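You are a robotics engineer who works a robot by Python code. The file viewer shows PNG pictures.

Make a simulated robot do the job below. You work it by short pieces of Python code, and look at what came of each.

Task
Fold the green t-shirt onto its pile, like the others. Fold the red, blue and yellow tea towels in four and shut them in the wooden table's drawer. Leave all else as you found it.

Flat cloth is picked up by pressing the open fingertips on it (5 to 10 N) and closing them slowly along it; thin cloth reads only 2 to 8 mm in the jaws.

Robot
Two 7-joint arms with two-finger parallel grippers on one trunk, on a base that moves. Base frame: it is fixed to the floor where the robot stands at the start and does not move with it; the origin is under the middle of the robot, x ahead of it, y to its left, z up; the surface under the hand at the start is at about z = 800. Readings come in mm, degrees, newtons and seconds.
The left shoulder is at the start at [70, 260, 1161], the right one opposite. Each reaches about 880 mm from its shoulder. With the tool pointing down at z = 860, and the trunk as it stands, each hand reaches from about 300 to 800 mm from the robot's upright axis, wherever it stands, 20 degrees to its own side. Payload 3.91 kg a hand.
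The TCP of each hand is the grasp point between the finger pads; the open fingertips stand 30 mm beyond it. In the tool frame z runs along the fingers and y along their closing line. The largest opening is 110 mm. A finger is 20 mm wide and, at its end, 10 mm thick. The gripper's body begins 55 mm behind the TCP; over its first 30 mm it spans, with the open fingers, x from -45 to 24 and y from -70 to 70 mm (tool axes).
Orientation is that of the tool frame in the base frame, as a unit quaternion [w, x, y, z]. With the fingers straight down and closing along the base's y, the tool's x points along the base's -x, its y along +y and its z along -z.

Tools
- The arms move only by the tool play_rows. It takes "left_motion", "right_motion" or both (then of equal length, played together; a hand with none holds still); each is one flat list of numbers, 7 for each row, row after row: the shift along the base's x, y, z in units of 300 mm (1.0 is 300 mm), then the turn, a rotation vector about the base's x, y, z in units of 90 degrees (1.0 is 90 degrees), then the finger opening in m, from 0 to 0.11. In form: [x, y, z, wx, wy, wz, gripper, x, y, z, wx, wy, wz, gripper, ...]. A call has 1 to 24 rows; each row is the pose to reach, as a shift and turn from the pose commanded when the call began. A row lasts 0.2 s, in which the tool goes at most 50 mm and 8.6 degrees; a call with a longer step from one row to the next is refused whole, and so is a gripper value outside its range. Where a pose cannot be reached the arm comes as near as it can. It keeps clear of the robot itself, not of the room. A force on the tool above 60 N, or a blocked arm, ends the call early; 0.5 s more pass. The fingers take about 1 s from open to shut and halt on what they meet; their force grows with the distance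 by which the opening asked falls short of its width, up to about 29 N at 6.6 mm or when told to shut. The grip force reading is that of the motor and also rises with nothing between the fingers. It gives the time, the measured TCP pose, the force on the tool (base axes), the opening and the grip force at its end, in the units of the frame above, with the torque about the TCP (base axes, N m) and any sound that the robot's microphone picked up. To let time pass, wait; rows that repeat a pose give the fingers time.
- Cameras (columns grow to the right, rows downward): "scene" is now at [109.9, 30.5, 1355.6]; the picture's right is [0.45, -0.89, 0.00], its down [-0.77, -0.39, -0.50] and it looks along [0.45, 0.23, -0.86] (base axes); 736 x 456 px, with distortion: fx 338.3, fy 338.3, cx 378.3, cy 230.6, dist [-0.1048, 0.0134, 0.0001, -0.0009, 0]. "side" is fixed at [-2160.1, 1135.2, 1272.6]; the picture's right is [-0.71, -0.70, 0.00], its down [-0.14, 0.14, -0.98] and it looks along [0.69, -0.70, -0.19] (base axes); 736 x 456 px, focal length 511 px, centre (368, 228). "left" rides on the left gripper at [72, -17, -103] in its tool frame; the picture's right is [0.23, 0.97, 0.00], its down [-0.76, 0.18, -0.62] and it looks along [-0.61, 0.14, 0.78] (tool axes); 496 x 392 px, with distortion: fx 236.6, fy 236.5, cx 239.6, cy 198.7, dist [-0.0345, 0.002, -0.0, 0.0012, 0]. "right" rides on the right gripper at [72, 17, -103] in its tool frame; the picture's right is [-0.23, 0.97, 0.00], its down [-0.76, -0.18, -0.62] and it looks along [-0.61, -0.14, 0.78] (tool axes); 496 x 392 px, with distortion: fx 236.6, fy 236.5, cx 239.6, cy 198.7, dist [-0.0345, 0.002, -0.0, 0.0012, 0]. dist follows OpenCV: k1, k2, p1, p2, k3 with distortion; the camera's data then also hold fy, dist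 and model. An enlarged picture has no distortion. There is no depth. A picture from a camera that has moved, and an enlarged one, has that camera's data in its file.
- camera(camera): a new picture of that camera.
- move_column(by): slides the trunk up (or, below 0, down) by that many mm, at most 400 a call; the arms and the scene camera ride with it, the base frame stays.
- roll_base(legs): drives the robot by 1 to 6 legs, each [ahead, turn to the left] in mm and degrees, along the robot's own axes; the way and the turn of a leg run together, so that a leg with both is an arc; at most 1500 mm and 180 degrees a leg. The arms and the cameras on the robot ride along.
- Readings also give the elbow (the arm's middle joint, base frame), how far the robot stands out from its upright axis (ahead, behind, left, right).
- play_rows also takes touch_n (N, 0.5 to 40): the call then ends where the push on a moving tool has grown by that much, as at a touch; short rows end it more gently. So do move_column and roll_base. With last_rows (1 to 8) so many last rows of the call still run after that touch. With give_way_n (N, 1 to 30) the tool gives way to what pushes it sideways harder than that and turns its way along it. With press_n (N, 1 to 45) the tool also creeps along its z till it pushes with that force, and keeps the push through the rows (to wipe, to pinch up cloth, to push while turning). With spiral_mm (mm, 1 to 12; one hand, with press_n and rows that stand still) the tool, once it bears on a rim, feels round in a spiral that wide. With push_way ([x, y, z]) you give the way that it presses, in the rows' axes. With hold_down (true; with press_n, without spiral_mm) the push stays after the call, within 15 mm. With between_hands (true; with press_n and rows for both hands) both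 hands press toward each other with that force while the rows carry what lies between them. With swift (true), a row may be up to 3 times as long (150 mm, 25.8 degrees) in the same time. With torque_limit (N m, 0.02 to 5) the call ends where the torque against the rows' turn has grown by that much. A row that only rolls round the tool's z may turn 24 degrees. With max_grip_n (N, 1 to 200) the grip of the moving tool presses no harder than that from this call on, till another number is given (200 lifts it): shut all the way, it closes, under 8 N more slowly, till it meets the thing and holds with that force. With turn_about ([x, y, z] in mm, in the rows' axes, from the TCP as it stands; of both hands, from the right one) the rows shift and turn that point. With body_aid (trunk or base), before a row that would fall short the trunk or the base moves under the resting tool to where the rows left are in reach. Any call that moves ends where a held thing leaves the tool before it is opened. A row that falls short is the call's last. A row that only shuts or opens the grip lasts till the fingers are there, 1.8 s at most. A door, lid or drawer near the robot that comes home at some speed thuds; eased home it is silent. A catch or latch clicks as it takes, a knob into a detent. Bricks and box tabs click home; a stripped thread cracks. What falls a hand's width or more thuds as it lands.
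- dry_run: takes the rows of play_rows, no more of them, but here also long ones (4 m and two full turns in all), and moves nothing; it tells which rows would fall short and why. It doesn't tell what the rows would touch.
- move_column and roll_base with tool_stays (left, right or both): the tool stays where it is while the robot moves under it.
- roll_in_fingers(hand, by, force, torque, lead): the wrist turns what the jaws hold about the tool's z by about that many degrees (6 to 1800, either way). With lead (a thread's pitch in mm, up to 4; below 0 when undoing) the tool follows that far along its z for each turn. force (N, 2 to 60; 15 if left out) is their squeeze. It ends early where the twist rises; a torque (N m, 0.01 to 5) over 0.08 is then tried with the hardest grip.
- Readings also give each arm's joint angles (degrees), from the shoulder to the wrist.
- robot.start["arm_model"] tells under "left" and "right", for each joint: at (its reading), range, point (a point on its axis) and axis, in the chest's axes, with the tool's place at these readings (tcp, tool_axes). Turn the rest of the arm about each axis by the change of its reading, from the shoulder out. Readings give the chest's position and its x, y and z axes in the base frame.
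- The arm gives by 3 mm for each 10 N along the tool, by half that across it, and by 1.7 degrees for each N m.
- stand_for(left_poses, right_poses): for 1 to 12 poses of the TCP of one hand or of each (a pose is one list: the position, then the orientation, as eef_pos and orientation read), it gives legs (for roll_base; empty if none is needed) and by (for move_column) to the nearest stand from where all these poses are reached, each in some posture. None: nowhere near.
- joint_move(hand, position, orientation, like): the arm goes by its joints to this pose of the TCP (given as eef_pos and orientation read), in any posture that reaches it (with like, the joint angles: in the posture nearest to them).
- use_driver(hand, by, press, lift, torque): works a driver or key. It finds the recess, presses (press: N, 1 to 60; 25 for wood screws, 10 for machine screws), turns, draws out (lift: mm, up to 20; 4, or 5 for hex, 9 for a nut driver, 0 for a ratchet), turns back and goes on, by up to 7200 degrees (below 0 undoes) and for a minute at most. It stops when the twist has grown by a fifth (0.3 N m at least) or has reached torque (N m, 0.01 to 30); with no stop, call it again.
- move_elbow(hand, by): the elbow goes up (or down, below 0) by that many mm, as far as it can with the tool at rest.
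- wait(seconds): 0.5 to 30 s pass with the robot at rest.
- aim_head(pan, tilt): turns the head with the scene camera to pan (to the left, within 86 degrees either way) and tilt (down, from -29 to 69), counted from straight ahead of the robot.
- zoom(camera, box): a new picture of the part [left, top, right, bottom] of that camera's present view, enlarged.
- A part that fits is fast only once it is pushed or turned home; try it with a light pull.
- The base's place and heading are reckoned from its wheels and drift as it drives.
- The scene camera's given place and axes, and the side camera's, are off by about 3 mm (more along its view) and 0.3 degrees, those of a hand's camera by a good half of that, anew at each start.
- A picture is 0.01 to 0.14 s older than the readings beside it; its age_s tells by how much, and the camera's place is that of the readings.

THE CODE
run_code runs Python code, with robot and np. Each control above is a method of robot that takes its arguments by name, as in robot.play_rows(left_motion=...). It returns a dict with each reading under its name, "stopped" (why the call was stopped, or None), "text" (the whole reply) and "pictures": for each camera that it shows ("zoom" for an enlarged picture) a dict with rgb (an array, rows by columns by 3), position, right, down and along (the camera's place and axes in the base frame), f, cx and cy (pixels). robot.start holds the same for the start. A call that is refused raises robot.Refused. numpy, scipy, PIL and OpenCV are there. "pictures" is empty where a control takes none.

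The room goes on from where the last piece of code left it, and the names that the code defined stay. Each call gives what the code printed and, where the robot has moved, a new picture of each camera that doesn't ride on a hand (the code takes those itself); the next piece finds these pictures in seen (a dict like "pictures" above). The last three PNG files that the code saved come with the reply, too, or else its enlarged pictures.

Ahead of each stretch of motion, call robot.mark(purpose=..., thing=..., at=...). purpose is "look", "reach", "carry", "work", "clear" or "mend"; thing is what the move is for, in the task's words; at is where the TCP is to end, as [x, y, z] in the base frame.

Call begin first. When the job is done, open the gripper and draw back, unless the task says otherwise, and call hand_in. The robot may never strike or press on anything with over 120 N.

Request:
begin()

```text
The code runs in /workdir/runs/start0.
clock: 0.0
left_eef_pos: [499.6, 395.9, 1038.0]
left_orientation: [0.001, -0.001, 1.0, 0.0]
left_wrist_force: [0.0, 0.0, 0.0]
left_ft_torque: [0.0, 0.0, 0.0]
left_finger_gap: 110.0
left_grasp_force: 0.2
left_joint angles: [-42.5, 137.4, 39.4, 104.8, -67.5, 28.1, 142.7]
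left_elbow: [285.0, 502.0, 1360.0]
right_eef_pos: [383.1, -51.6, 1122.5]
right_orientation: [0.001, -0.001, 1.0, 0.001]
right_wrist_force: [0.0, 0.0, 0.0]
right_ft_torque: [0.0, 0.0, 0.0]
right_finger_gap: 110.0
right_grasp_force: 0.1
right_joint angles: [153.6, 3.5, -125.9, 119.0, -32.1, 42.5, -152.6]
right_elbow: [255.0, -258.0, 1493.0]
trunk travel left (down, up): [-671.0, 269.0]
robot x, y, heading: [-0.7, 0.2, -0.1]
stands out: [550.0, 280.0, 590.0, 340.0]
chest position: [0.2, 0.2, 1161.3]
chest axes: [[1.0, 0.0, -0.0002], [0.0, 1.0, -0.0002], [0.0002, 0.0002, 1.0]]
head pan, tilt: [26.9, 59.7]
at 0 s; pictures: scene, side
```

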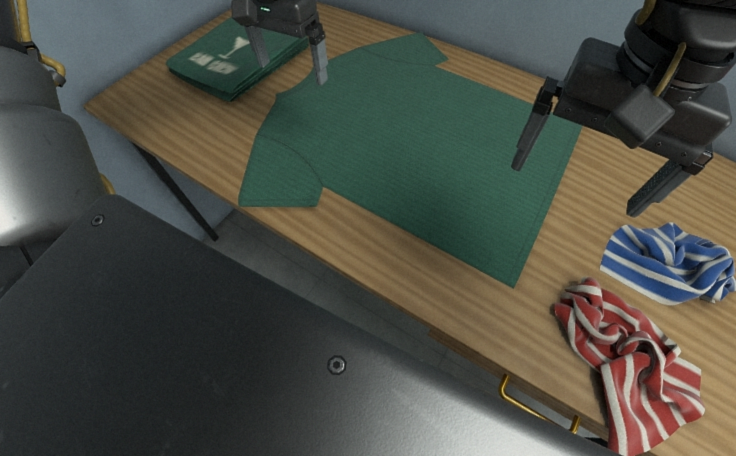

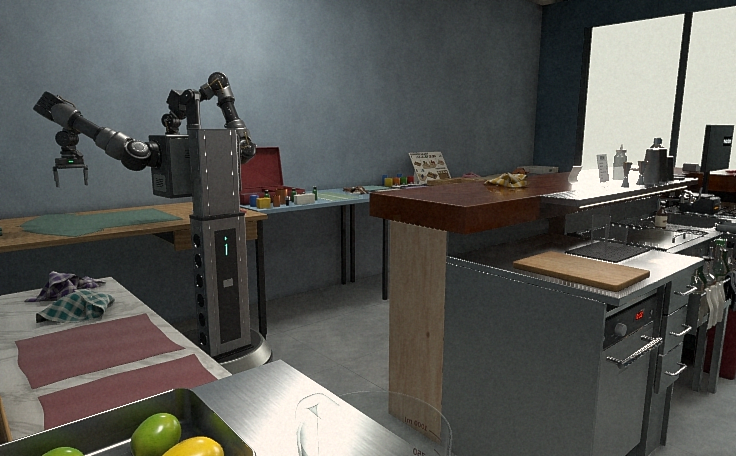

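```python
print(robot.start.keys())
print(robot.start["pictures"].keys())
for k,v in robot.start["pictures"]["scene"].items():
    if k!='rgb': print(k,v)
from PIL import Image
def save(pic,name,scale=1):
    im=Image.fromarray(np.asarray(pic['rgb']).astype(np.uint8))
    if scale!=1: im=im.resize((int(im.width*scale),int(im.height*scale)),Image.LANCZOS)
    im.save(name)
z1=robot.zoom(camera='scene',box=[150,0,330,120])
z2=robot.zoom(camera='side',box=[440,140,580,220])
z3=robot.zoom(camera='side',box=[0,170,300,360])
print(z1['text'])
for k,v in z1["pictures"]["zoom"].items():
    if k!='rgb': print(k,v)
```

```text
dict_keys(['stopped', 'text', 'clock', 'left_eef_pos', 'left_orientation', 'left_wrist_force', 'left_ft_torque', 'left_finger_gap', 'left_grasp_force', 'left_joint angles', 'left_elbow', 'right_eef_pos', 'right_orientation', 'right_wrist_force', 'right_ft_torque', 'right_finger_gap', 'right_grasp_force', 'right_joint angles', 'right_elbow', 'trunk travel left (down, up)', 'robot x, y, heading', 'stands out', 'chest position', 'chest axes', 'head pan, tilt', 'pictures', 'arm_model'])
dict_keys(['scene', 'right', 'left', 'side'])
position [ 109.9   30.5 1355.6]
right [ 4.525e-01 -8.918e-01  1.000e-04]
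down [-0.7704 -0.3909 -0.5037]
along [ 0.4492  0.2279 -0.8639]
f 338.3
cx 378.3
cy 230.6
fy 338.3
dist [-1.048e-01  1.340e-02  1.000e-04 -9.000e-04  0.000e+00]
model radial
age_s 0.047
3.15 times; it has an f, cx and cy of its own
position [ 109.9   30.5 1355.6]
right [ 4.525e-01 -8.918e-01  1.000e-04]
down [-0.7704 -0.3909 -0.5037]
along [ 0.4492  0.2279 -0.8639]
f 1065.3
cx 843.8
cy 807.3
age_s 0.047
at 0 s; pictures: 002_zoom.png, 003_zoom.png, 004_zoom.png
```

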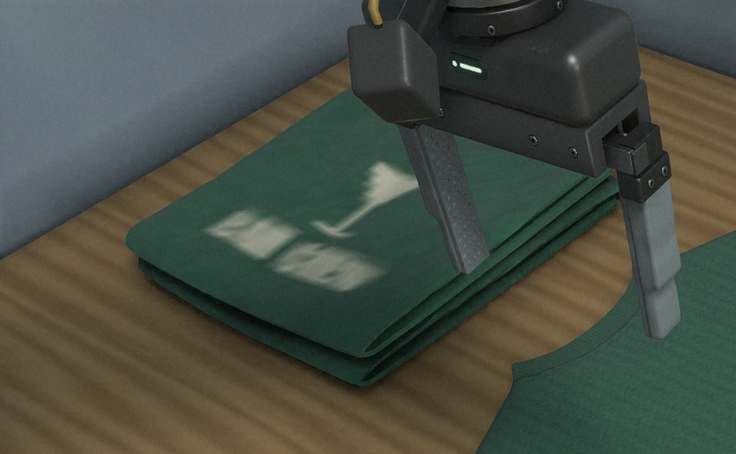

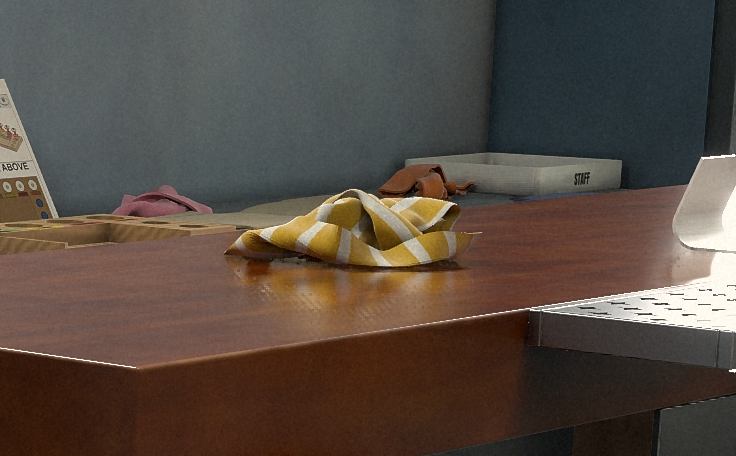

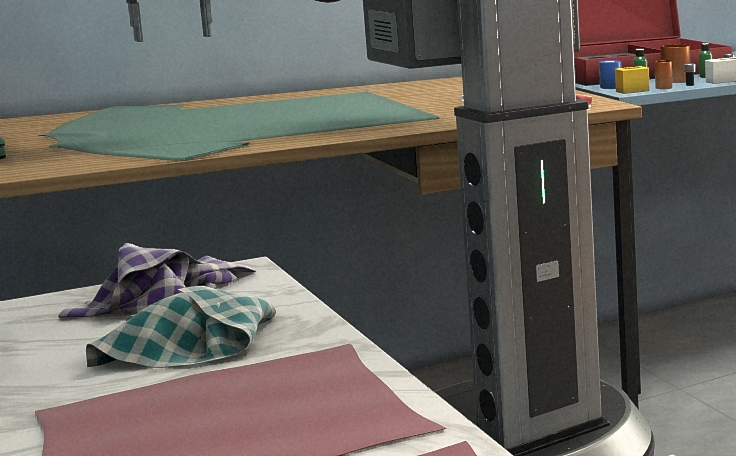

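```python
l=robot.camera(camera='left'); r=robot.camera(camera='right')
save(l['pictures']['left'],'l.png',2); save(r['pictures']['right'],'r.png',2)
save(robot.start['pictures']['scene'],'s.png',2)
print(robot.start['arm_model'])
```

```text
{'left': {'at': [-42.53, 137.4, 39.4, 104.79, -67.49, 28.08, 142.72], 'range': [[-66.0, 170.0], [-23.0, 147.0], [-147.0, 147.0], [2.0, 144.0], [-84.0, 84.0], [-115.0, 115.0], [-172.0, 172.0]], 'point': [[69.8, 187.6, 0.1], [69.8, 260.0, 0.1], [126.3, 336.8, 61.7], [284.8, 501.6, 199.1], [469.9, 373.2, 135.4], [499.0, 395.4, 67.1], [499.1, 395.5, 12.1]], 'axis': [[0.0, -1.0, -0.0002], [0.737, 0.0001, -0.6759], [-0.4975, -0.6768, -0.5426], [0.1143, 0.5689, -0.8144], [-0.7006, -0.535, -0.4721], [-0.6069, 0.7948, 0.0], [-0.0013, -0.001, 1.0]], 'slides': [False, False, False, False, False, False, False], 'tcp': [499.3, 395.6, -122.9], 'tool_axes': [[-1.0, -0.0015, -0.0013], [-0.0015, 1.0, 0.001], [0.0013, 0.001, -1.0]]}, 'right': {'at': [153.64, 3.46, -125.86, 118.98, -32.12, 42.54, -152.57], 'range': [[-66.0, 170.0], [-23.0, 147.0], [-147.0, 147.0], [2.0, 144.0], [-84.0, 84.0], [-115.0, 115.0], [-172.0, 172.0]], 'point': [[69.8, -188.0, 0.1], [69.8, -260.3, 0.0], [120.1, -267.2, 101.6], [254.4, -258.1, 331.8], [335.8, -76.6, 208.4], [382.4, -52.3, 151.4], [382.5, -52.2, 96.4]], 'axis': [[0.0, -1.0, -0.0002], [0.8961, 0.0001, -0.4438], [0.443, -0.0604, 0.8945], [-0.7105, 0.5847, 0.3914], [0.6524, 0.3391, 0.6778], [-0.4616, 0.8871, 0.0006], [0.0018, 0.0016, -1.0]], 'slides': [False, False, False, False, False, False, False], 'tcp': [382.8, -52.0, -38.6], 'tool_axes': [[-1.0, -0.0011, -0.0018], [-0.0011, 1.0, 0.0016], [0.0018, 0.0016, -1.0]]}}
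at 0 s; pictures: l.png, r.png, s.png
```

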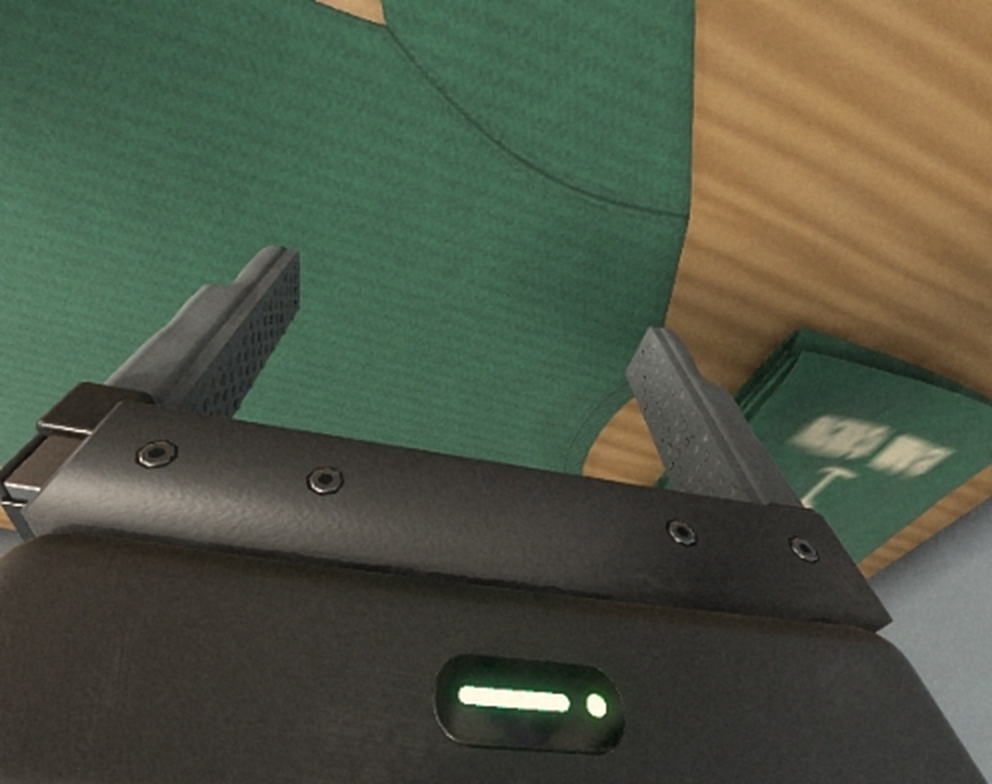

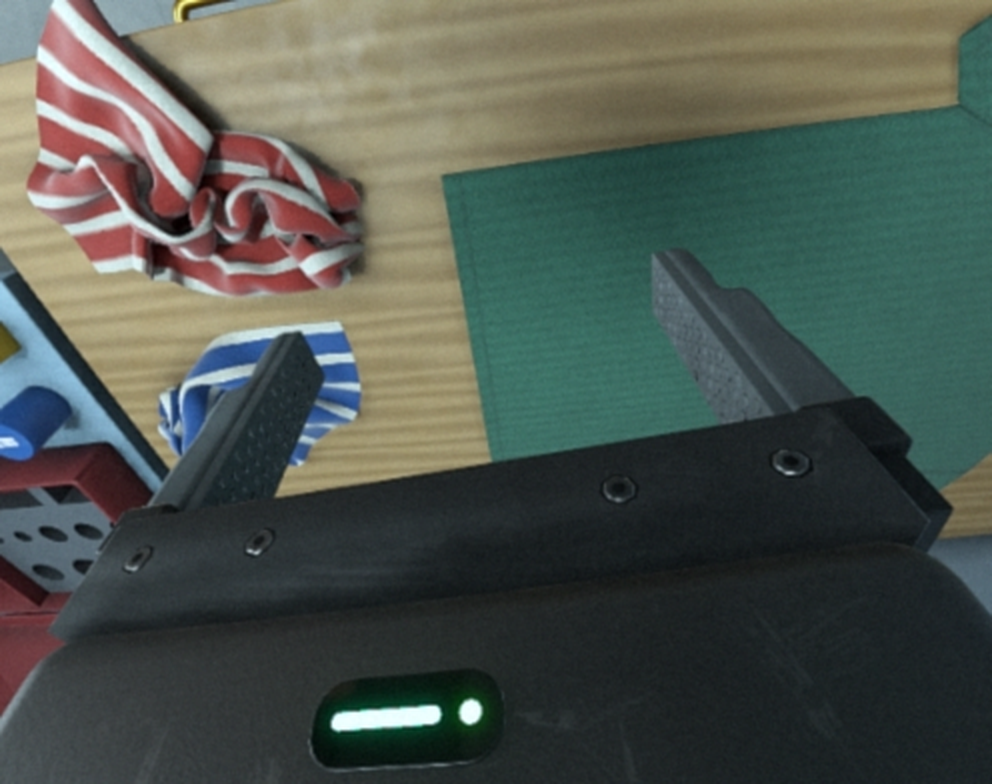

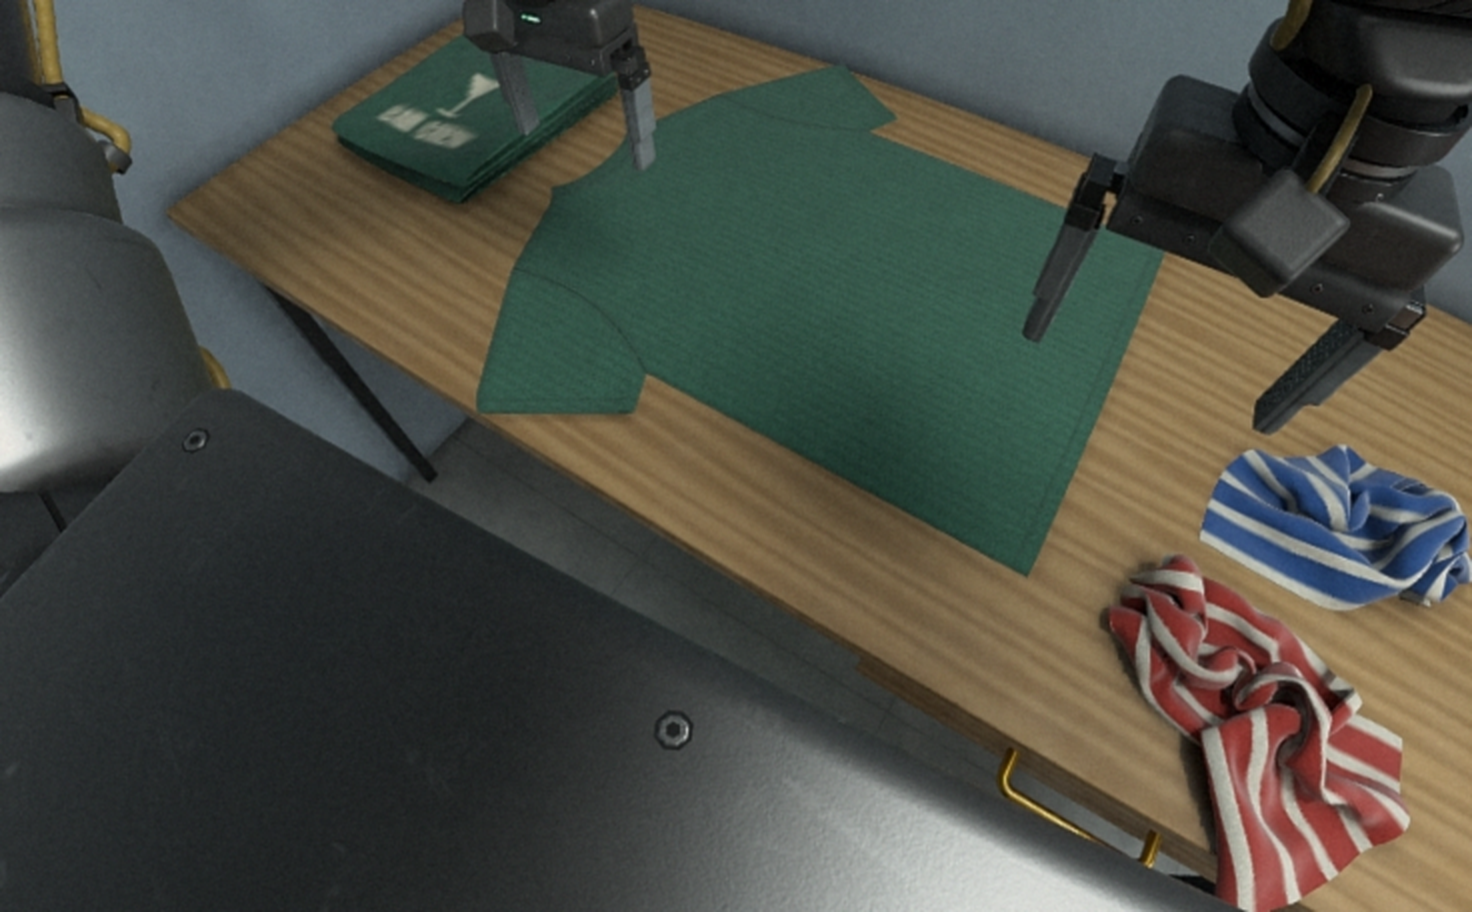

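```python
import cv2
from PIL import ImageDraw
from scipy.spatial.transform import Rotation as Rot
def camK(p):
    K=np.array([[p['f'],0,p['cx']],[0,p.get('fy',p['f']),p['cy']],[0,0,1.]])
    d=np.array(p.get('dist',np.zeros(5)),float) if p.get('dist') is not None else np.zeros(5)
    R=np.array([p['right'],p['down'],p['along']],float)
    return K,d,R,np.array(p['position'],float)
def ray(p,uv):
    K,d,R,c=camK(p)
    n=cv2.undistortPointsIter(np.array(uv,float).reshape(-1,1,2),K,d,None,None,(3,100,1e-9)).reshape(-1,2)
    v=np.c_[n,np.ones(len(n))]@R
    return c,v/np.linalg.norm(v,axis=1)[:,None]
def onz(p,uv,z=800):
    c,v=ray(p,uv); t=(z-c[2])/v[:,2]
    o=c+v*t[:,None]
    return o[0] if np.ndim(uv)==1 else o
def proj(p,X):
    K,d,R,c=camK(p)
    X=np.array(X,float); sh=X.shape
    q=(X.reshape(-1,3)-c)@R.T
    zz=np.where(q[:,2]>1e-3,q[:,2],1e-3)
    x=q[:,0]/zz;y=q[:,1]/zz;r2=x*x+y*y
    f=1+d[0]*r2+d[1]*r2**2+d[4]*r2**3
    xd=x*f+2*d[2]*x*y+d[3]*(r2+2*x*x); yd=y*f+d[2]*(r2+2*y*y)+2*d[3]*x*y
    uv=np.c_[K[0,0]*xd+K[0,2],K[1,1]*yd+K[1,2]]
    uv[(q[:,2]<=1e-3)|(r2>4)]=-1e4
    return uv.reshape(sh[:-1]+(2,))
def tri(ps,uvs):
    A=np.zeros((3,3));b=np.zeros(3);L=[]
    for p,uv in zip(ps,uvs):
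        c,v=ray(p,uv);v=v[0];M=np.eye(3)-np.outer(v,v);A+=M;b+=M@c;L.append((M,c))
    X=np.linalg.solve(A,b)
    return X,[round(float(np.linalg.norm(M@(X-c))),1) for M,c in L]
def ortho(p,xr,yr,z=800,s=1.0,name=None,grid=100,pts=None):
    # image up = +x, image left = +y
    xs=np.arange(xr[1],xr[0],-1/s); ys=np.arange(yr[1],yr[0],-1/s)
    X,Y=np.meshgrid(xs,ys,indexing='ij')
    uv=proj(p,np.stack([X,Y,np.full_like(X,z)],-1)).astype(np.float32)
    im=cv2.remap(np.asarray(p['rgb']).astype(np.uint8),uv[...,0],uv[...,1],cv2.INTER_CUBIC)
    if name:
        I=Image.fromarray(im).convert('RGB');D=ImageDraw.Draw(I,'RGBA')
        if grid:
            for x in np.arange(np.ceil(xr[0]/grid)*grid,xr[1],grid):
                v=(xr[1]-x)*s;D.line([(0,v),(I.width,v)],fill=(255,255,255,70));D.text((2,v-11),str(int(x)),fill=(255,255,0,255))
            for y in np.arange(np.ceil(yr[0]/grid)*grid,yr[1],grid):
                u=(yr[1]-y)*s;D.line([(u,0),(u,I.height)],fill=(255,255,255,70));D.text((u+2,2),str(int(y)),fill=(255,255,0,255))
        for q in (pts if pts is not None else []):
            u=(yr[1]-q[1])*s;v=(xr[1]-q[0])*s;D.ellipse([u-3,v-3,u+3,v+3],outline=(255,0,255,255))
        I.save(name)
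    return im
S0=robot.start['pictures']['scene']; L0=l['pictures']['left']; R0=r['pictures']['right']
ortho(S0,(150,1100),(-550,1200),800,0.8,'o1.png')
ortho(L0,(150,1100),(-550,1200),800,0.8,'o2.png')
ortho(R0,(150,1100),(-550,1200),800,0.8,'o3.png')
```

```text
at 0 s; pictures: o1.png, o2.png, o3.png
```

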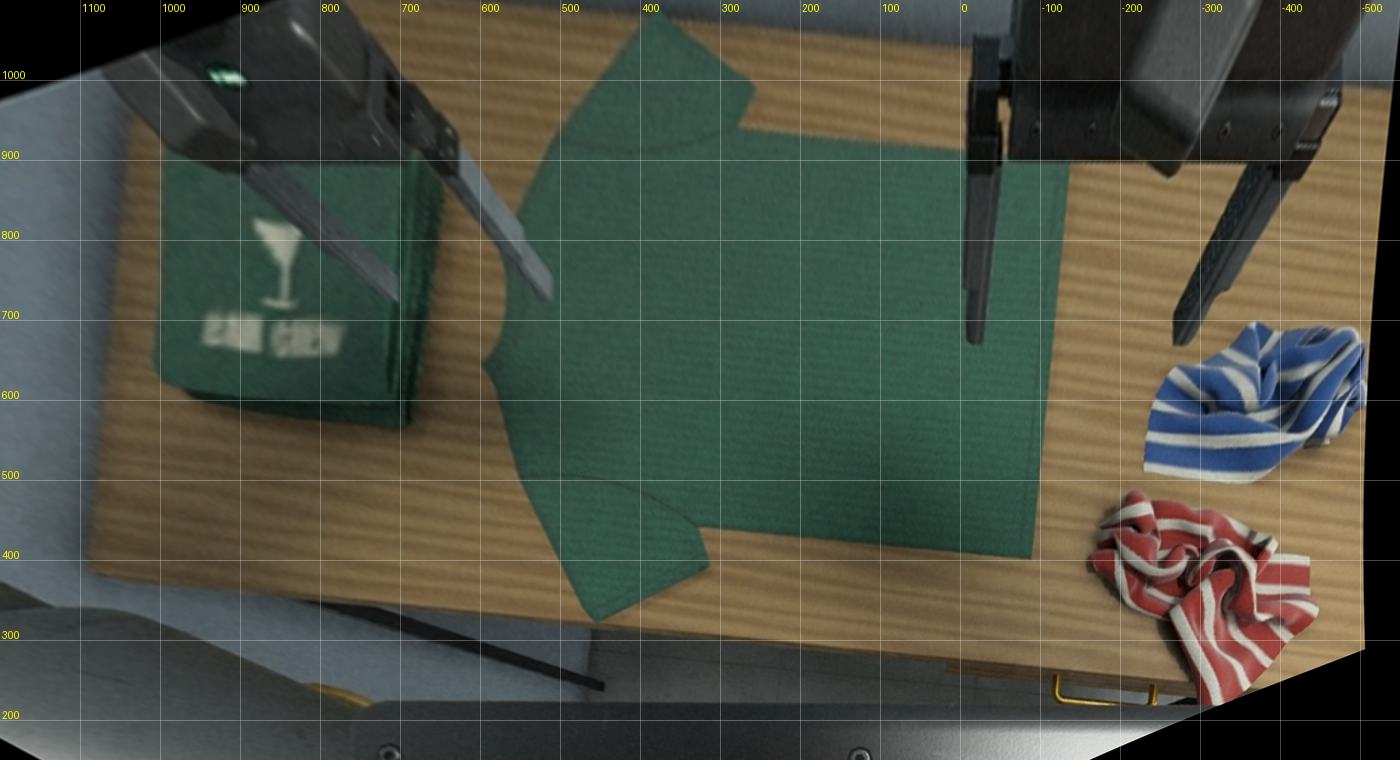

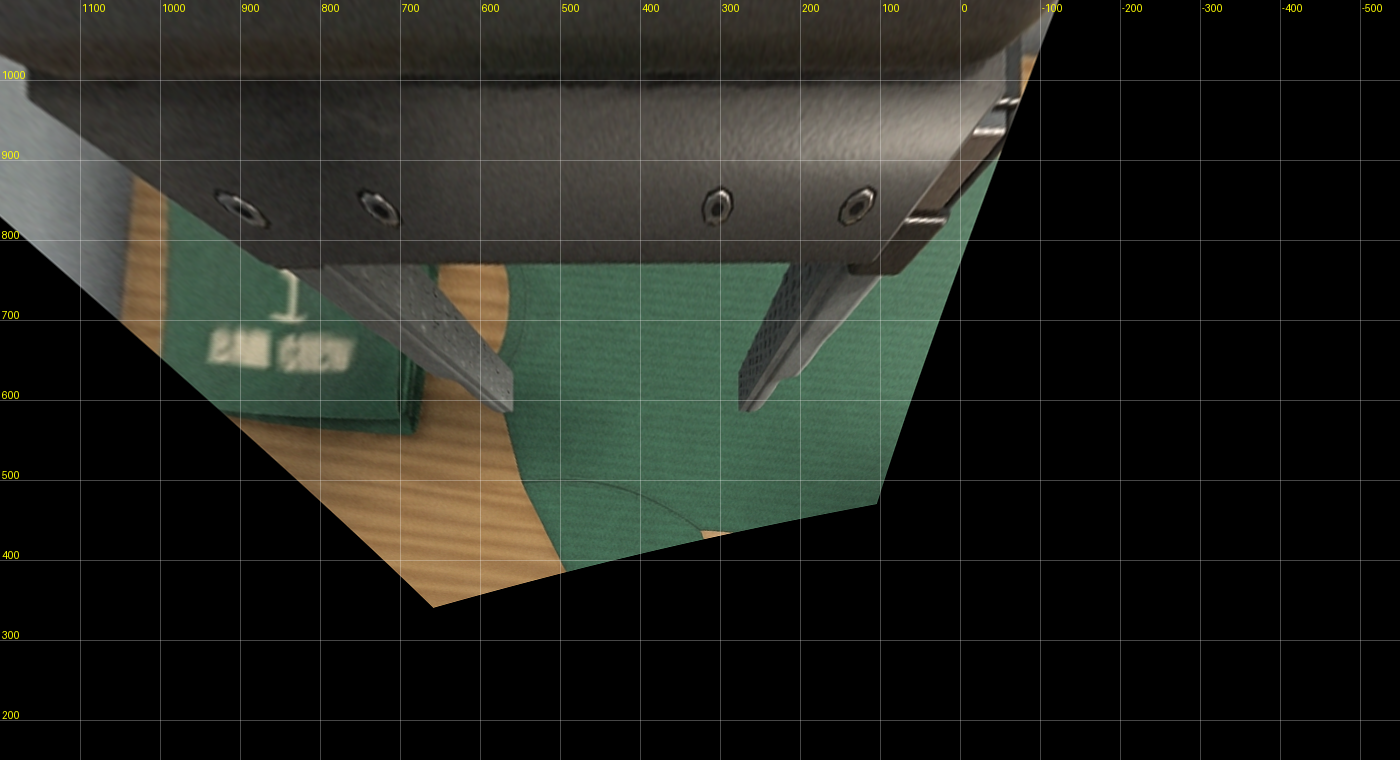

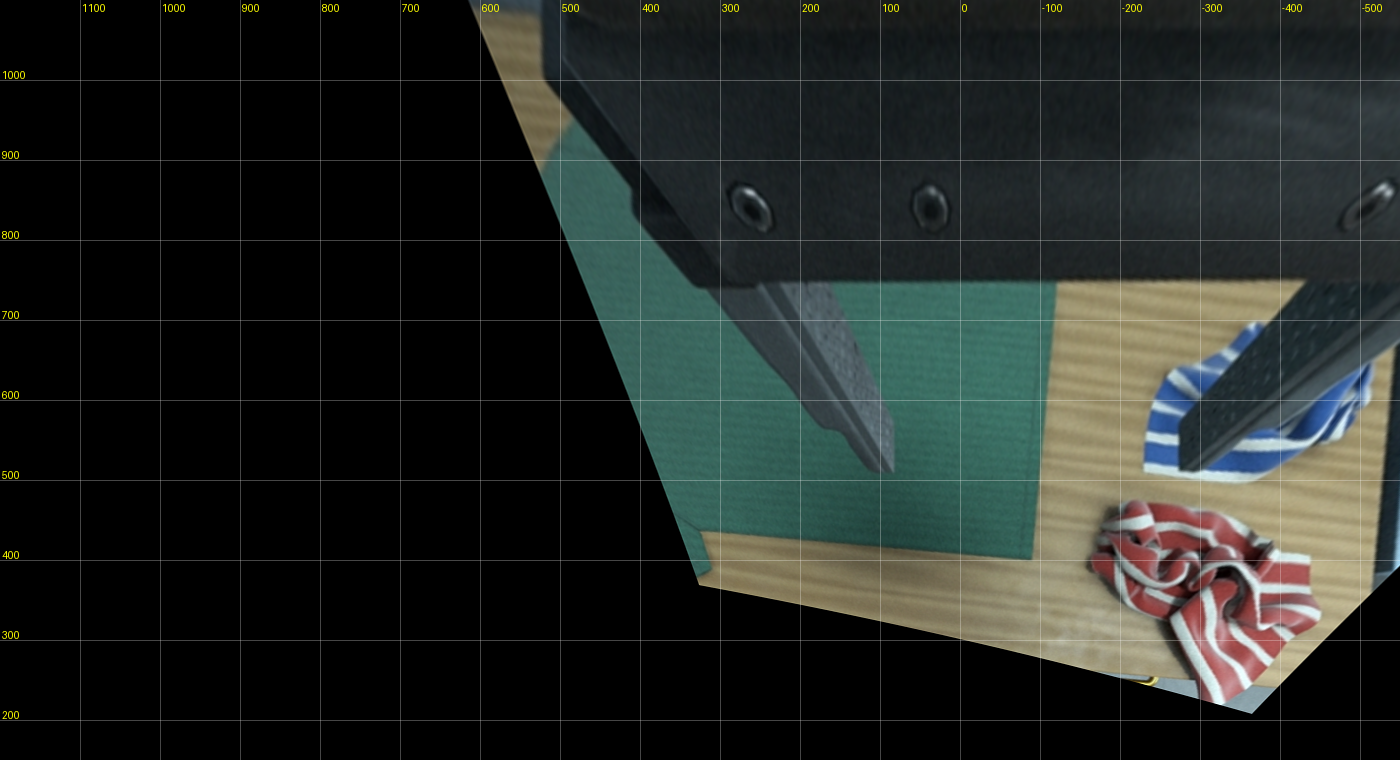

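```python
SD=robot.start['pictures']['side']
print({k:v for k,v in SD.items() if k!='rgb'})
zz=robot.zoom(camera='side',box=[0,60,480,400])['pictures']['zoom']
za=robot.zoom(camera='side',box=[110,90,310,230])['pictures']['zoom']
zb=robot.zoom(camera='side',box=[140,270,340,400])['pictures']['zoom']
def overlay(p,lines,name,scale=2):
    I=Image.fromarray(np.asarray(p['rgb']).astype(np.uint8)).resize((p['rgb'].shape[1]*scale,p['rgb'].shape[0]*scale),Image.LANCZOS)
    D=ImageDraw.Draw(I)
    for pts,col in lines:
        uv=(proj(p,np.array(pts,float))+0.5)*scale
        if len(uv)==1: u,v=uv[0]; D.ellipse([u-4,v-4,u+4,v+4],outline=col)
        else: D.line([tuple(a) for a in uv],fill=col,width=1)
    I.save(name)
circ=lambda r,z,c=(0,0):[[c[0]+r*np.cos(a),c[1]+r*np.sin(a),z] for a in np.linspace(0,2*np.pi,60)]
box=lambda x0,x1,y0,y1,z:[[x0,y0,z],[x1,y0,z],[x1,y1,z],[x0,y1,z],[x0,y0,z]]
Ls=[([[0,0,0],[0,0,1400]],'red'),(circ(280,150),'yellow'),(circ(280,0),'yellow'),(box(-100,100,-100,100,800),'cyan'),(box(-100,100,-100,100,1000),'cyan')]
overlay(zz,Ls,'a.png');overlay(za,Ls,'b.png');overlay(zb,Ls,'c.png')
```

```text
{'position': array([-2160.1,  1135.2,  1272.6]), 'right': array([-0.7134, -0.7007,  0.    ]), 'down': array([-0.1354,  0.1379, -0.9811]), 'along': array([ 0.6875, -0.7   , -0.1933]), 'f': 510.6, 'cx': 368.0, 'cy': 228.0, 'age_s': 0.08}
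at 0 s; pictures: a.png, b.png, c.png
```

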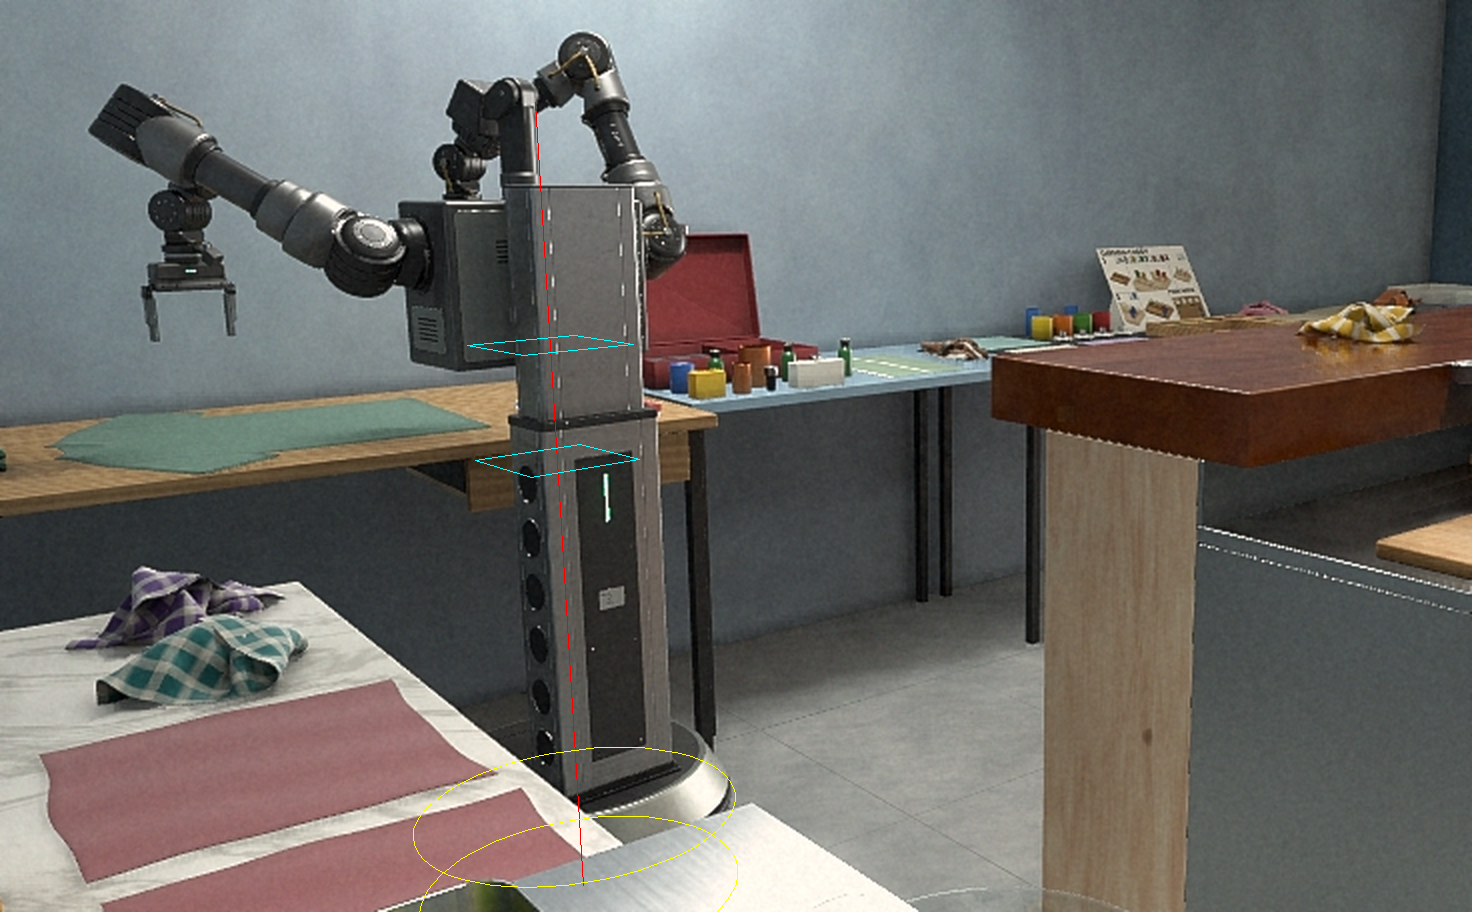

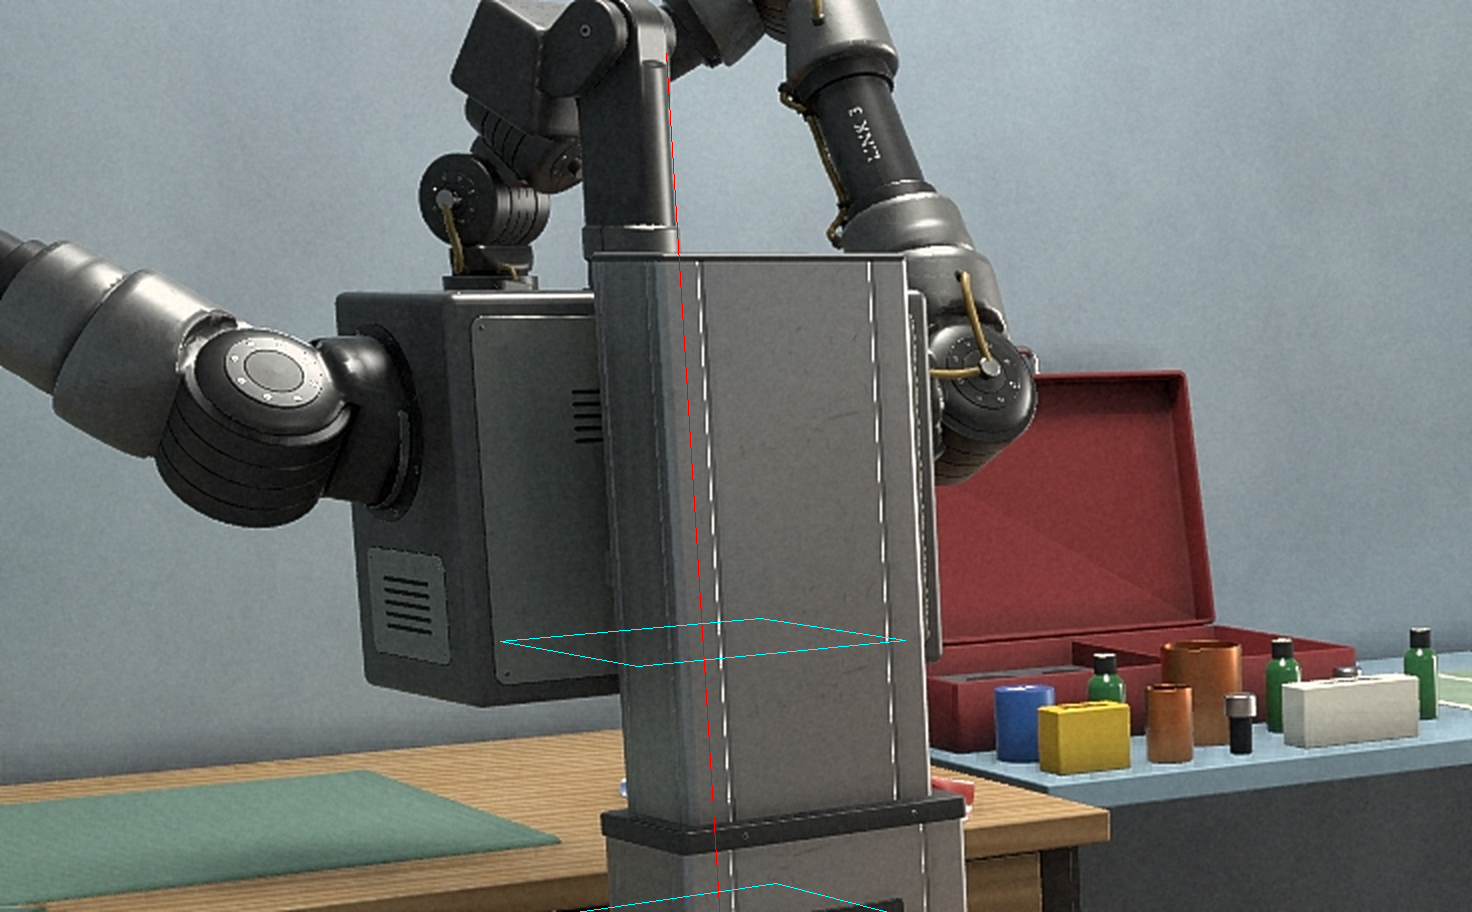

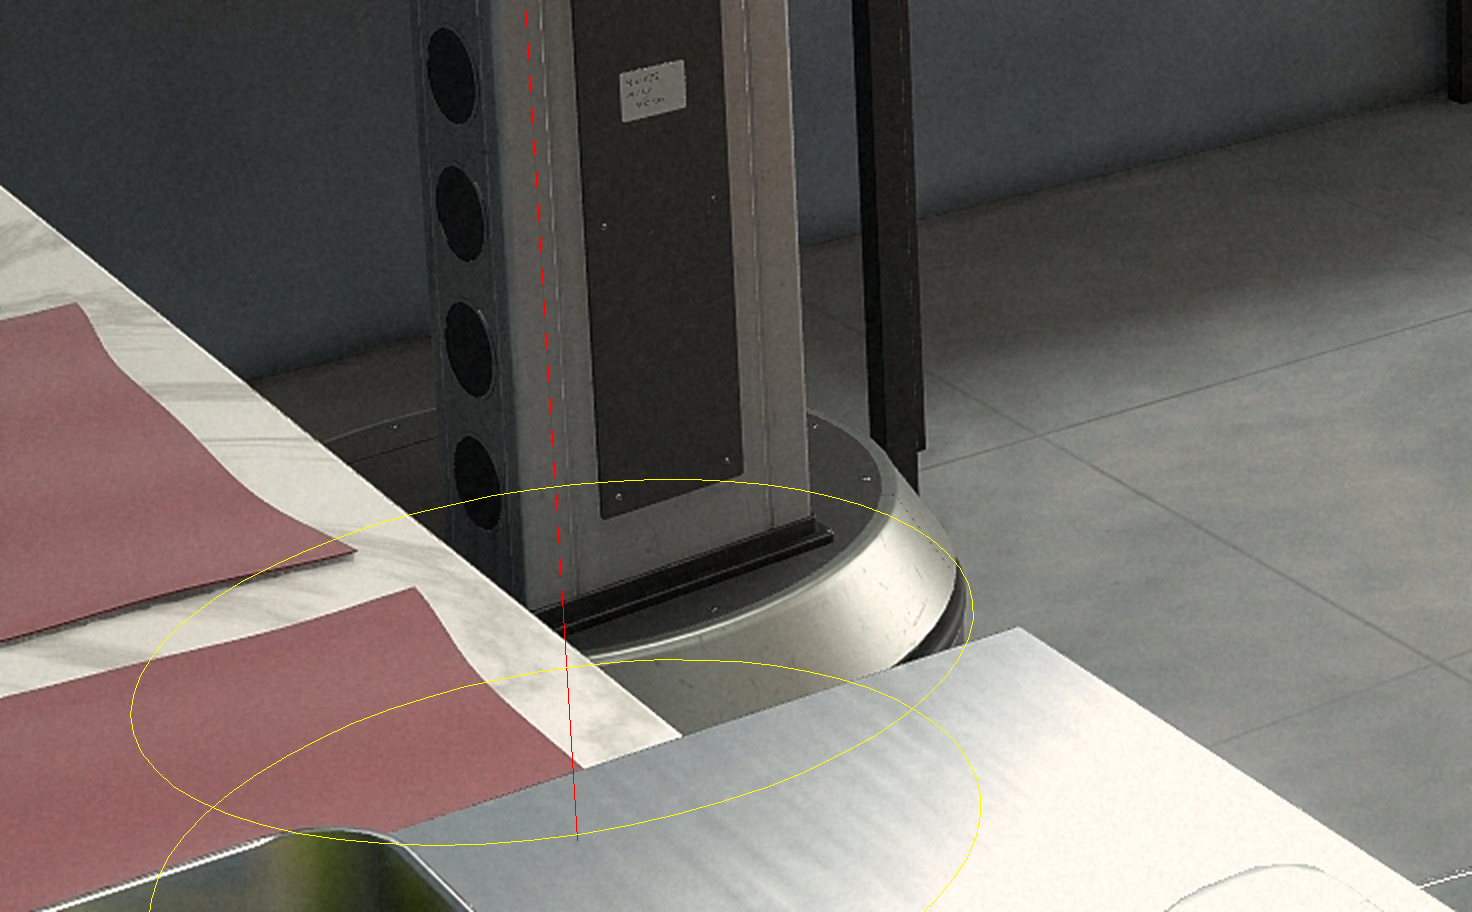

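```python
from scipy.optimize import least_squares
from scipy.spatial.transform import Slerp
from scipy.interpolate import PchipInterpolator, CubicSpline
AM=robot.start['arm_model']
def fk(hand,q):
    m=AM[hand];R=np.eye(3);t=np.zeros(3);pts=[]
    for i in range(7):
        a=np.array(m['axis'][i]);a=a/np.linalg.norm(a);p=np.array(m['point'][i])
        pts.append(R@p+t)
        Ri=Rot.from_rotvec(a*np.radians(q[i]-m['at'][i])).as_matrix()
        t=t+R@(p-Ri@p);R=R@Ri
    return R@np.array(m['tcp'])+t, R@np.array(m['tool_axes']).T, np.array(pts)
def Rz(d): return Rot.from_euler('z',d,degrees=True).as_matrix()
def ik(hand,P,R,stand,q0=None,tries=12,seed=0):
    # stand=(x,y,heading,chest z) in base frame
    Rb=Rz(stand[2]);c=np.array([stand[0],stand[1],stand[3]])
    Pl=Rb.T@(np.array(P)-c);Rl=Rb.T@R
    rg=np.array(AM[hand]['range']);lo=rg[:,0]+3;hi=rg[:,1]-3
    rs=np.random.RandomState(seed);out=[]
    for k in range(tries):
        s=np.clip(q0,lo+.1,hi-.1) if (k==0 and q0 is not None) else rs.uniform(lo,hi)
        def f(q):
            p,r,_=fk(hand,q)
            return np.r_[p-Pl,200*Rot.from_matrix(r@Rl.T).as_rotvec(),0.003*(q-s)]
        o=least_squares(f,s,bounds=(lo,hi),max_nfev=60)
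        e=np.linalg.norm(o.fun[:6])
        out.append((e,o.x,Rb@fk(hand,o.x)[2][3]+c))
        if q0 is not None and k==0 and e<2: break
    out.sort(key=lambda a:a[0]);return out[0]
TH=-5.45
def T(u,v,z=0):   # table frame -> base frame
    return Rz(TH)@np.array([u,v,z],float)
def Ti(p): return Rz(-TH)@np.array(p,float)
R0d=np.array([[-1,0,0],[0,1,0],[0,0,-1.]])
def ori(yaw=0,tilt=0,roll=0,frame=None):
    # yaw about vertical (table frame); tilt>0: fingers point ahead (along yaw); roll>0: fingers point to the left
    f=TH if frame is None else frame
    return Rz(f+yaw)@Rot.from_euler('x',roll,degrees=True).as_matrix()@Rot.from_euler('y',-tilt,degrees=True).as_matrix()@R0d
def q2R(q): return Rot.from_quat([q[1],q[2],q[3],q[0]]).as_matrix()
def R2q(R):
    q=Rot.from_matrix(R).as_quat();return [q[3],q[0],q[1],q[2]]
def tcp(tip,R): return np.array(tip)-30*R[:,2]
print(ori(0,30)[:,2],ori(0,0,30)[:,2])
def stT(u,v,h=0,z=1161): p=T(u,v);return (p[0],p[1],h+TH,z)
qL=robot.start['left_joint angles'];qR=robot.start['right_joint angles']
for st in [(0,0,0,1161),(60,0,0,1161),(120,0,0,1161)]:
    for nm,h,u,v,ts in [('Ls','left',305,478,(0,20,40)),('Le','left',715,478,(15,0,-20)),('Rs','right',420,-20,(0,20,40)),('Re','right',600,-20,(0,-20,-35))]:
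        for t in ts:
            R=ori(0,t);e,q,el=ik(h,tcp(T(u,v,800),R),R,st,qL if h=='left' else qR,tries=5)
            print(st[0],nm,t,round(e,1),np.round(q),np.round(el))
```

```text
[ 0.49773973 -0.04748853 -0.8660254 ] [ 0.04748853  0.49773973 -0.8660254 ]
0 Ls 0 0.0 [-56. 116.  24. 127. -54.  -8. 137.] [ 234.  594. 1237.]
0 Ls 20 0.0 [-54.  93.  28. 136. -53. -29. 124.] [ 115.  637. 1161.]
0 Ls 40 0.0 [-50.  60.  32. 139. -43. -36.  87.] [ -46.  597. 1031.]
0 Le 15 0.0 [  89.   18. -140.   27.  -42.   37.  118.] [ 436.  357. 1131.]
0 Le 0 40.0 [  87.   13. -144.   18.  -50.   46.  113.] [ 441.  328. 1117.]
0 Le -20 101.0 [  88.   12. -144.   21.  -58.   45.  109.] [ 443.  321. 1125.]
0 Rs 0 0.0 [ 114.   -7. -140.  115.  -33.    3. -152.] [ 421. -195. 1290.]
0 Rs 20 0.0 [ 115.  -18. -141.  125.  -43.  -21. -133.] [ 400. -122. 1288.]
0 Rs 40 11.0 [  37.   19.  -81.  130.   -0. -112.   86.] [ 297. -353.  872.]
0 Re 0 25.9 [ 107.   -5. -144.   81.  -36.   22. -169.] [ 435. -210. 1250.]
0 Re -20 56.4 [ 103.   -3. -144.   69.  -33.   44. -169.] [ 443. -223. 1222.]
0 Re -35 50.2 [  73.   -5. -144.    5.   64.  112.  -99.] [ 421. -206. 1027.]
60 Ls 0 0.0 [-51. 107.  20. 137. -59. -14. 138.] [ 244.  618. 1217.]
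60 Ls 20 6.8 [-34. 117. -33. 141.  -0. -32. 107.] [ 238.  605. 1277.]
60 Ls 40 5.2 [  87.  112. -140.  141.   -0.  -32.   69.] [   6.  618. 1145.]
60 Le 15 0.0 [ 78.  35. -77.  49. -73. -13.  94.] [ 451.  453. 1100.]
60 Le 0 4.4 [  88.   14. -144.   22.  -59.   48.  108.] [ 501.  333. 1125.]
60 Le -20 66.2 [  89.   13. -144.   24.  -67.   47.  104.] [ 503.  325. 1130.]
60 Rs 0 0.0 [ 114.  -10. -138.  125.  -34.   -5. -143.] [ 475. -174. 1293.]
60 Rs 20 0.0 [ 108.  -20. -131.  134.  -61.  -26. -118.] [ 466. -109. 1251.]
60 Rs 40 20.0 [  -9.  -15.  -18.  140.  -81. -112.   85.] [ 100. -151.  799.]
60 Re 0 1.6 [ 110.   -4. -144.   92.  -34.   18. -169.] [ 492. -217. 1266.]
60 Re -20 31.6 [ 106.   -3. -144.   79.  -33.   41. -169.] [ 499. -223. 1239.]
60 Re -35 52.3 [ 101.   -1. -144.   69.  -30.   58. -169.] [ 506. -233. 1206.]
120 Ls 0 9.3 [-50. 138. -29. 141.  -0. -21. 125.] [ 415.  525. 1314.]
120 Ls 20 26.5 [ -1. 110. -67. 141.  -0. -26.  93.] [ 204.  626. 1261.]
120 Ls 40 13.0 [  86.  125. -143.  141.   -0.  -22.   58.] [ -14.  580. 1151.]
120 Le 15 0.0 [ 77.  46. -82.  74. -73. -13. 109.] [ 469.  511. 1104.]
120 Le 0 0.0 [  90.   32. -110.   51.  -74.   12.  106.] [ 527.  434. 1150.]
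120 Le -20 32.2 [  89.   13. -144.   27.  -75.   48.   99.] [ 562.  331. 1132.]
120 Rs 0 0.0 [ 114.  -16. -136.  134.  -35.  -13. -132.] [ 526. -138. 1289.]
120 Rs 20 11.7 [  97.  -20. -120.  141.  -81.  -25. -103.] [ 535. -106. 1188.]
120 Rs 40 75.9 [  98.  -20. -125.  141.  -81.  -32. -103.] [ 536. -107. 1189.]
120 Re 0 0.0 [ 112.   -3. -143.  105.  -33.   10. -162.] [ 547. -219. 1282.]
120 Re -20 7.6 [ 108.   -2. -144.   89.  -32.   37. -169.] [ 557. -226. 1252.]
120 Re -35 28.3 [ 103.   -2. -144.   79.  -31.   54. -169.] [ 564. -232. 1221.]
at 0 s; pictures: none, as the robot has not moved
```

```python
AX={h:np.array(AM[h]['axis'])/np.linalg.norm(AM[h]['axis'],axis=1)[:,None] for h in AM}
PT={h:np.array(AM[h]['point']) for h in AM}; AT={h:np.array(AM[h]['at']) for h in AM}
RG=np.array(AM['left']['range'])
def skew(a): return np.array([[0,-a[2],a[1]],[a[2],0,-a[0]],[-a[1],a[0],0]])
KK={h:[skew(a) for a in AX[h]] for h in AM}; K2={h:[k@k for k in KK[h]] for h in AM}
TC={h:np.array(AM[h]['tcp']) for h in AM}
TA={h:Rot.from_matrix(np.array(AM[h]['tool_axes']).T).as_matrix() for h in AM}
I3=np.eye(3)
def fkj(h,q):
    R=I3;t=np.zeros(3);P=np.empty((7,3));A=np.empty((7,3));d=np.radians(q-AT[h]);s=np.sin(d);c=1-np.cos(d)
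    for i in range(7):
        p=PT[h][i];P[i]=R@p+t;A[i]=R@AX[h][i]
        Rn=R@(I3+s[i]*KK[h][i]+c[i]*K2[h][i]);t=P[i]-Rn@p;R=Rn
    e=R@TC[h]+t
    J=np.vstack([np.cross(A,e-P).T,200*A.T])
    return e,R@TA[h],P,J
def rlog(R):
    w=np.array([R[2,1]-R[1,2],R[0,2]-R[2,0],R[1,0]-R[0,1]])/2;s=np.linalg.norm(w);c=(np.trace(R)-1)/2
    return w*(np.arctan2(s,c)/s) if s>1e-9 else w
def ikq(h,Pl,Rl,q,it=40,null=0.0):
    lo=RG[:,0]+3;hi=RG[:,1]-3;q=np.clip(np.array(q,float),lo,hi)
    for k in range(it):
        e,R,P,J=fkj(h,q);er=np.r_[Pl-e,200*rlog(Rl@R.T)];n=np.linalg.norm(er)
        if n<0.3 and (null==0 or k>2): break
        if n>100: er=er*100/n
        free=np.ones(7,bool)
        for _ in range(3):
            Jf=J*free;Ji=Jf.T@np.linalg.inv(Jf@Jf.T+100*np.eye(6));dq=np.degrees(Ji@er)
            if null and k<3:
                g=-( (q-RG.mean(1))/((RG[:,1]-RG[:,0])/2))**5*null*free;dq=dq+(np.eye(7)-Ji@Jf)@g
            bad=free&(((q<=lo+1e-6)&(dq<0))|((q>=hi-1e-6)&(dq>0)))
            if not bad.any(): break
            free&=~bad
        q=np.clip(q+dq*free,lo,hi)
    e,R,P,J=fkj(h,q)
    return np.linalg.norm(np.r_[Pl-e,200*rlog(Rl@R.T)]),q,P
def loc(P,R,st):
    Rb=Rz(st[2]);return Rb.T@(np.array(P)-np.array([st[0],st[1],st[3]])),Rb.T@R
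def track(h,poses,st,q):
    out=[]
    for P,R in poses:
        e,q,Pj=ikq(h,*loc(P,R,st),q,it=25,null=6);out.append((e,q.copy(),Rz(st[2])@Pj[3]+np.array([st[0],st[1],st[3]])))
    return out
def interp(P0,Ra,P1,Rb,n=None):
    w=Rot.from_matrix(Rb@Ra.T).as_rotvec()
    n=n or int(max(np.linalg.norm(np.array(P1)-P0)/40,np.degrees(np.linalg.norm(w))/8,1))+1
    return [(P0+(np.array(P1)-P0)*s,Rot.from_rotvec(w*s).as_matrix()@Ra) for s in np.linspace(0,1,n+1)[1:]]
import time
t0=time.time()
for h,q0,sg in [('left',qL,1),('right',qR,-1)]:
    e,R,P,J=fkj(h,np.array(q0));P0=e+np.array([0,0,1161])
    print(h,'  rows x; cols y (own side +):',[-200,-100,0,100,200,300,400,500,600])
    for x in (650,550,450,350,250,150):
        s=''
        for y in (-200,-100,0,100,200,300,400,500,600):
            Rt=ori(-90,frame=0)
            o=track(h,interp(P0,R,np.array([x,sg*y,830.]),Rt),(0,0,0,1161),q0)[-1]
            if o[0]>2: s+='       --       ';continue
            q7=o[1][6]
            a,b=((-90-169-q7,-90+169-q7) if h=='left' else (-90-169+q7,-90+169+q7))
            s+=' [%4d,%3d]z%4d'%(a,b,o[2][2])
        print(x,s)
print(time.time()-t0)
```

```text
left   rows x; cols y (own side +): [-200, -100, 0, 100, 200, 300, 400, 500, 600]
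650        --              --              --              --              --              --              --              --              --       
550        --              --              --              --              --              --              --              --              --       
450        --              --              --              --              --              --        [-318, 19]z1270 [-302, 35]z1269 [-288, 49]z1259
350        --              --              --              --              --              --        [-321, 16]z1266 [-301, 36]z1259 [-282, 55]z1251
250        --              --              --              --              --              --              --        [-297, 40]z1230 [-278, 59]z1263
150        --              --              --              --              --              --              --              --        [-268, 69]z1294
right   rows x; cols y (own side +): [-200, -100, 0, 100, 200, 300, 400, 500, 600]
650        --              --        [-369,-31]z1154 [-380,-42]z1171 [-385,-47]z1182 [-395,-57]z1183 [-407,-69]z1176 [-420,-82]z1153       --       
550        --              --        [-357,-19]z1190 [-360,-22]z1199 [-368,-30]z1202 [-380,-42]z1200 [-395,-57]z1195 [-411,-73]z1187 [-428,-90]z1180
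450        --        [-339, -1]z1192 [-337,  0]z1204 [-342, -4]z1209 [-352,-14]z1207 [-366,-28]z1201 [-385,-47]z1194 [-404,-66]z1184 [-424,-86]z1178
350        --        [-320, 17]z1194 [-317, 20]z1210 [-321, 16]z1212 [-332,  5]z1206 [-352,-14]z1225 [-376,-38]z1197 [-400,-62]z1173 [-423,-85]z1160
250        --              --        [-294, 43]z1212       --              --              --              --        [-399,-61]z1139 [-423,-85]z1193
150        --              --              --              --              --              --              --              --        [-428,-90]z1314
2.62115216255188
at 0 s; pictures: none, as the robot has not moved
```

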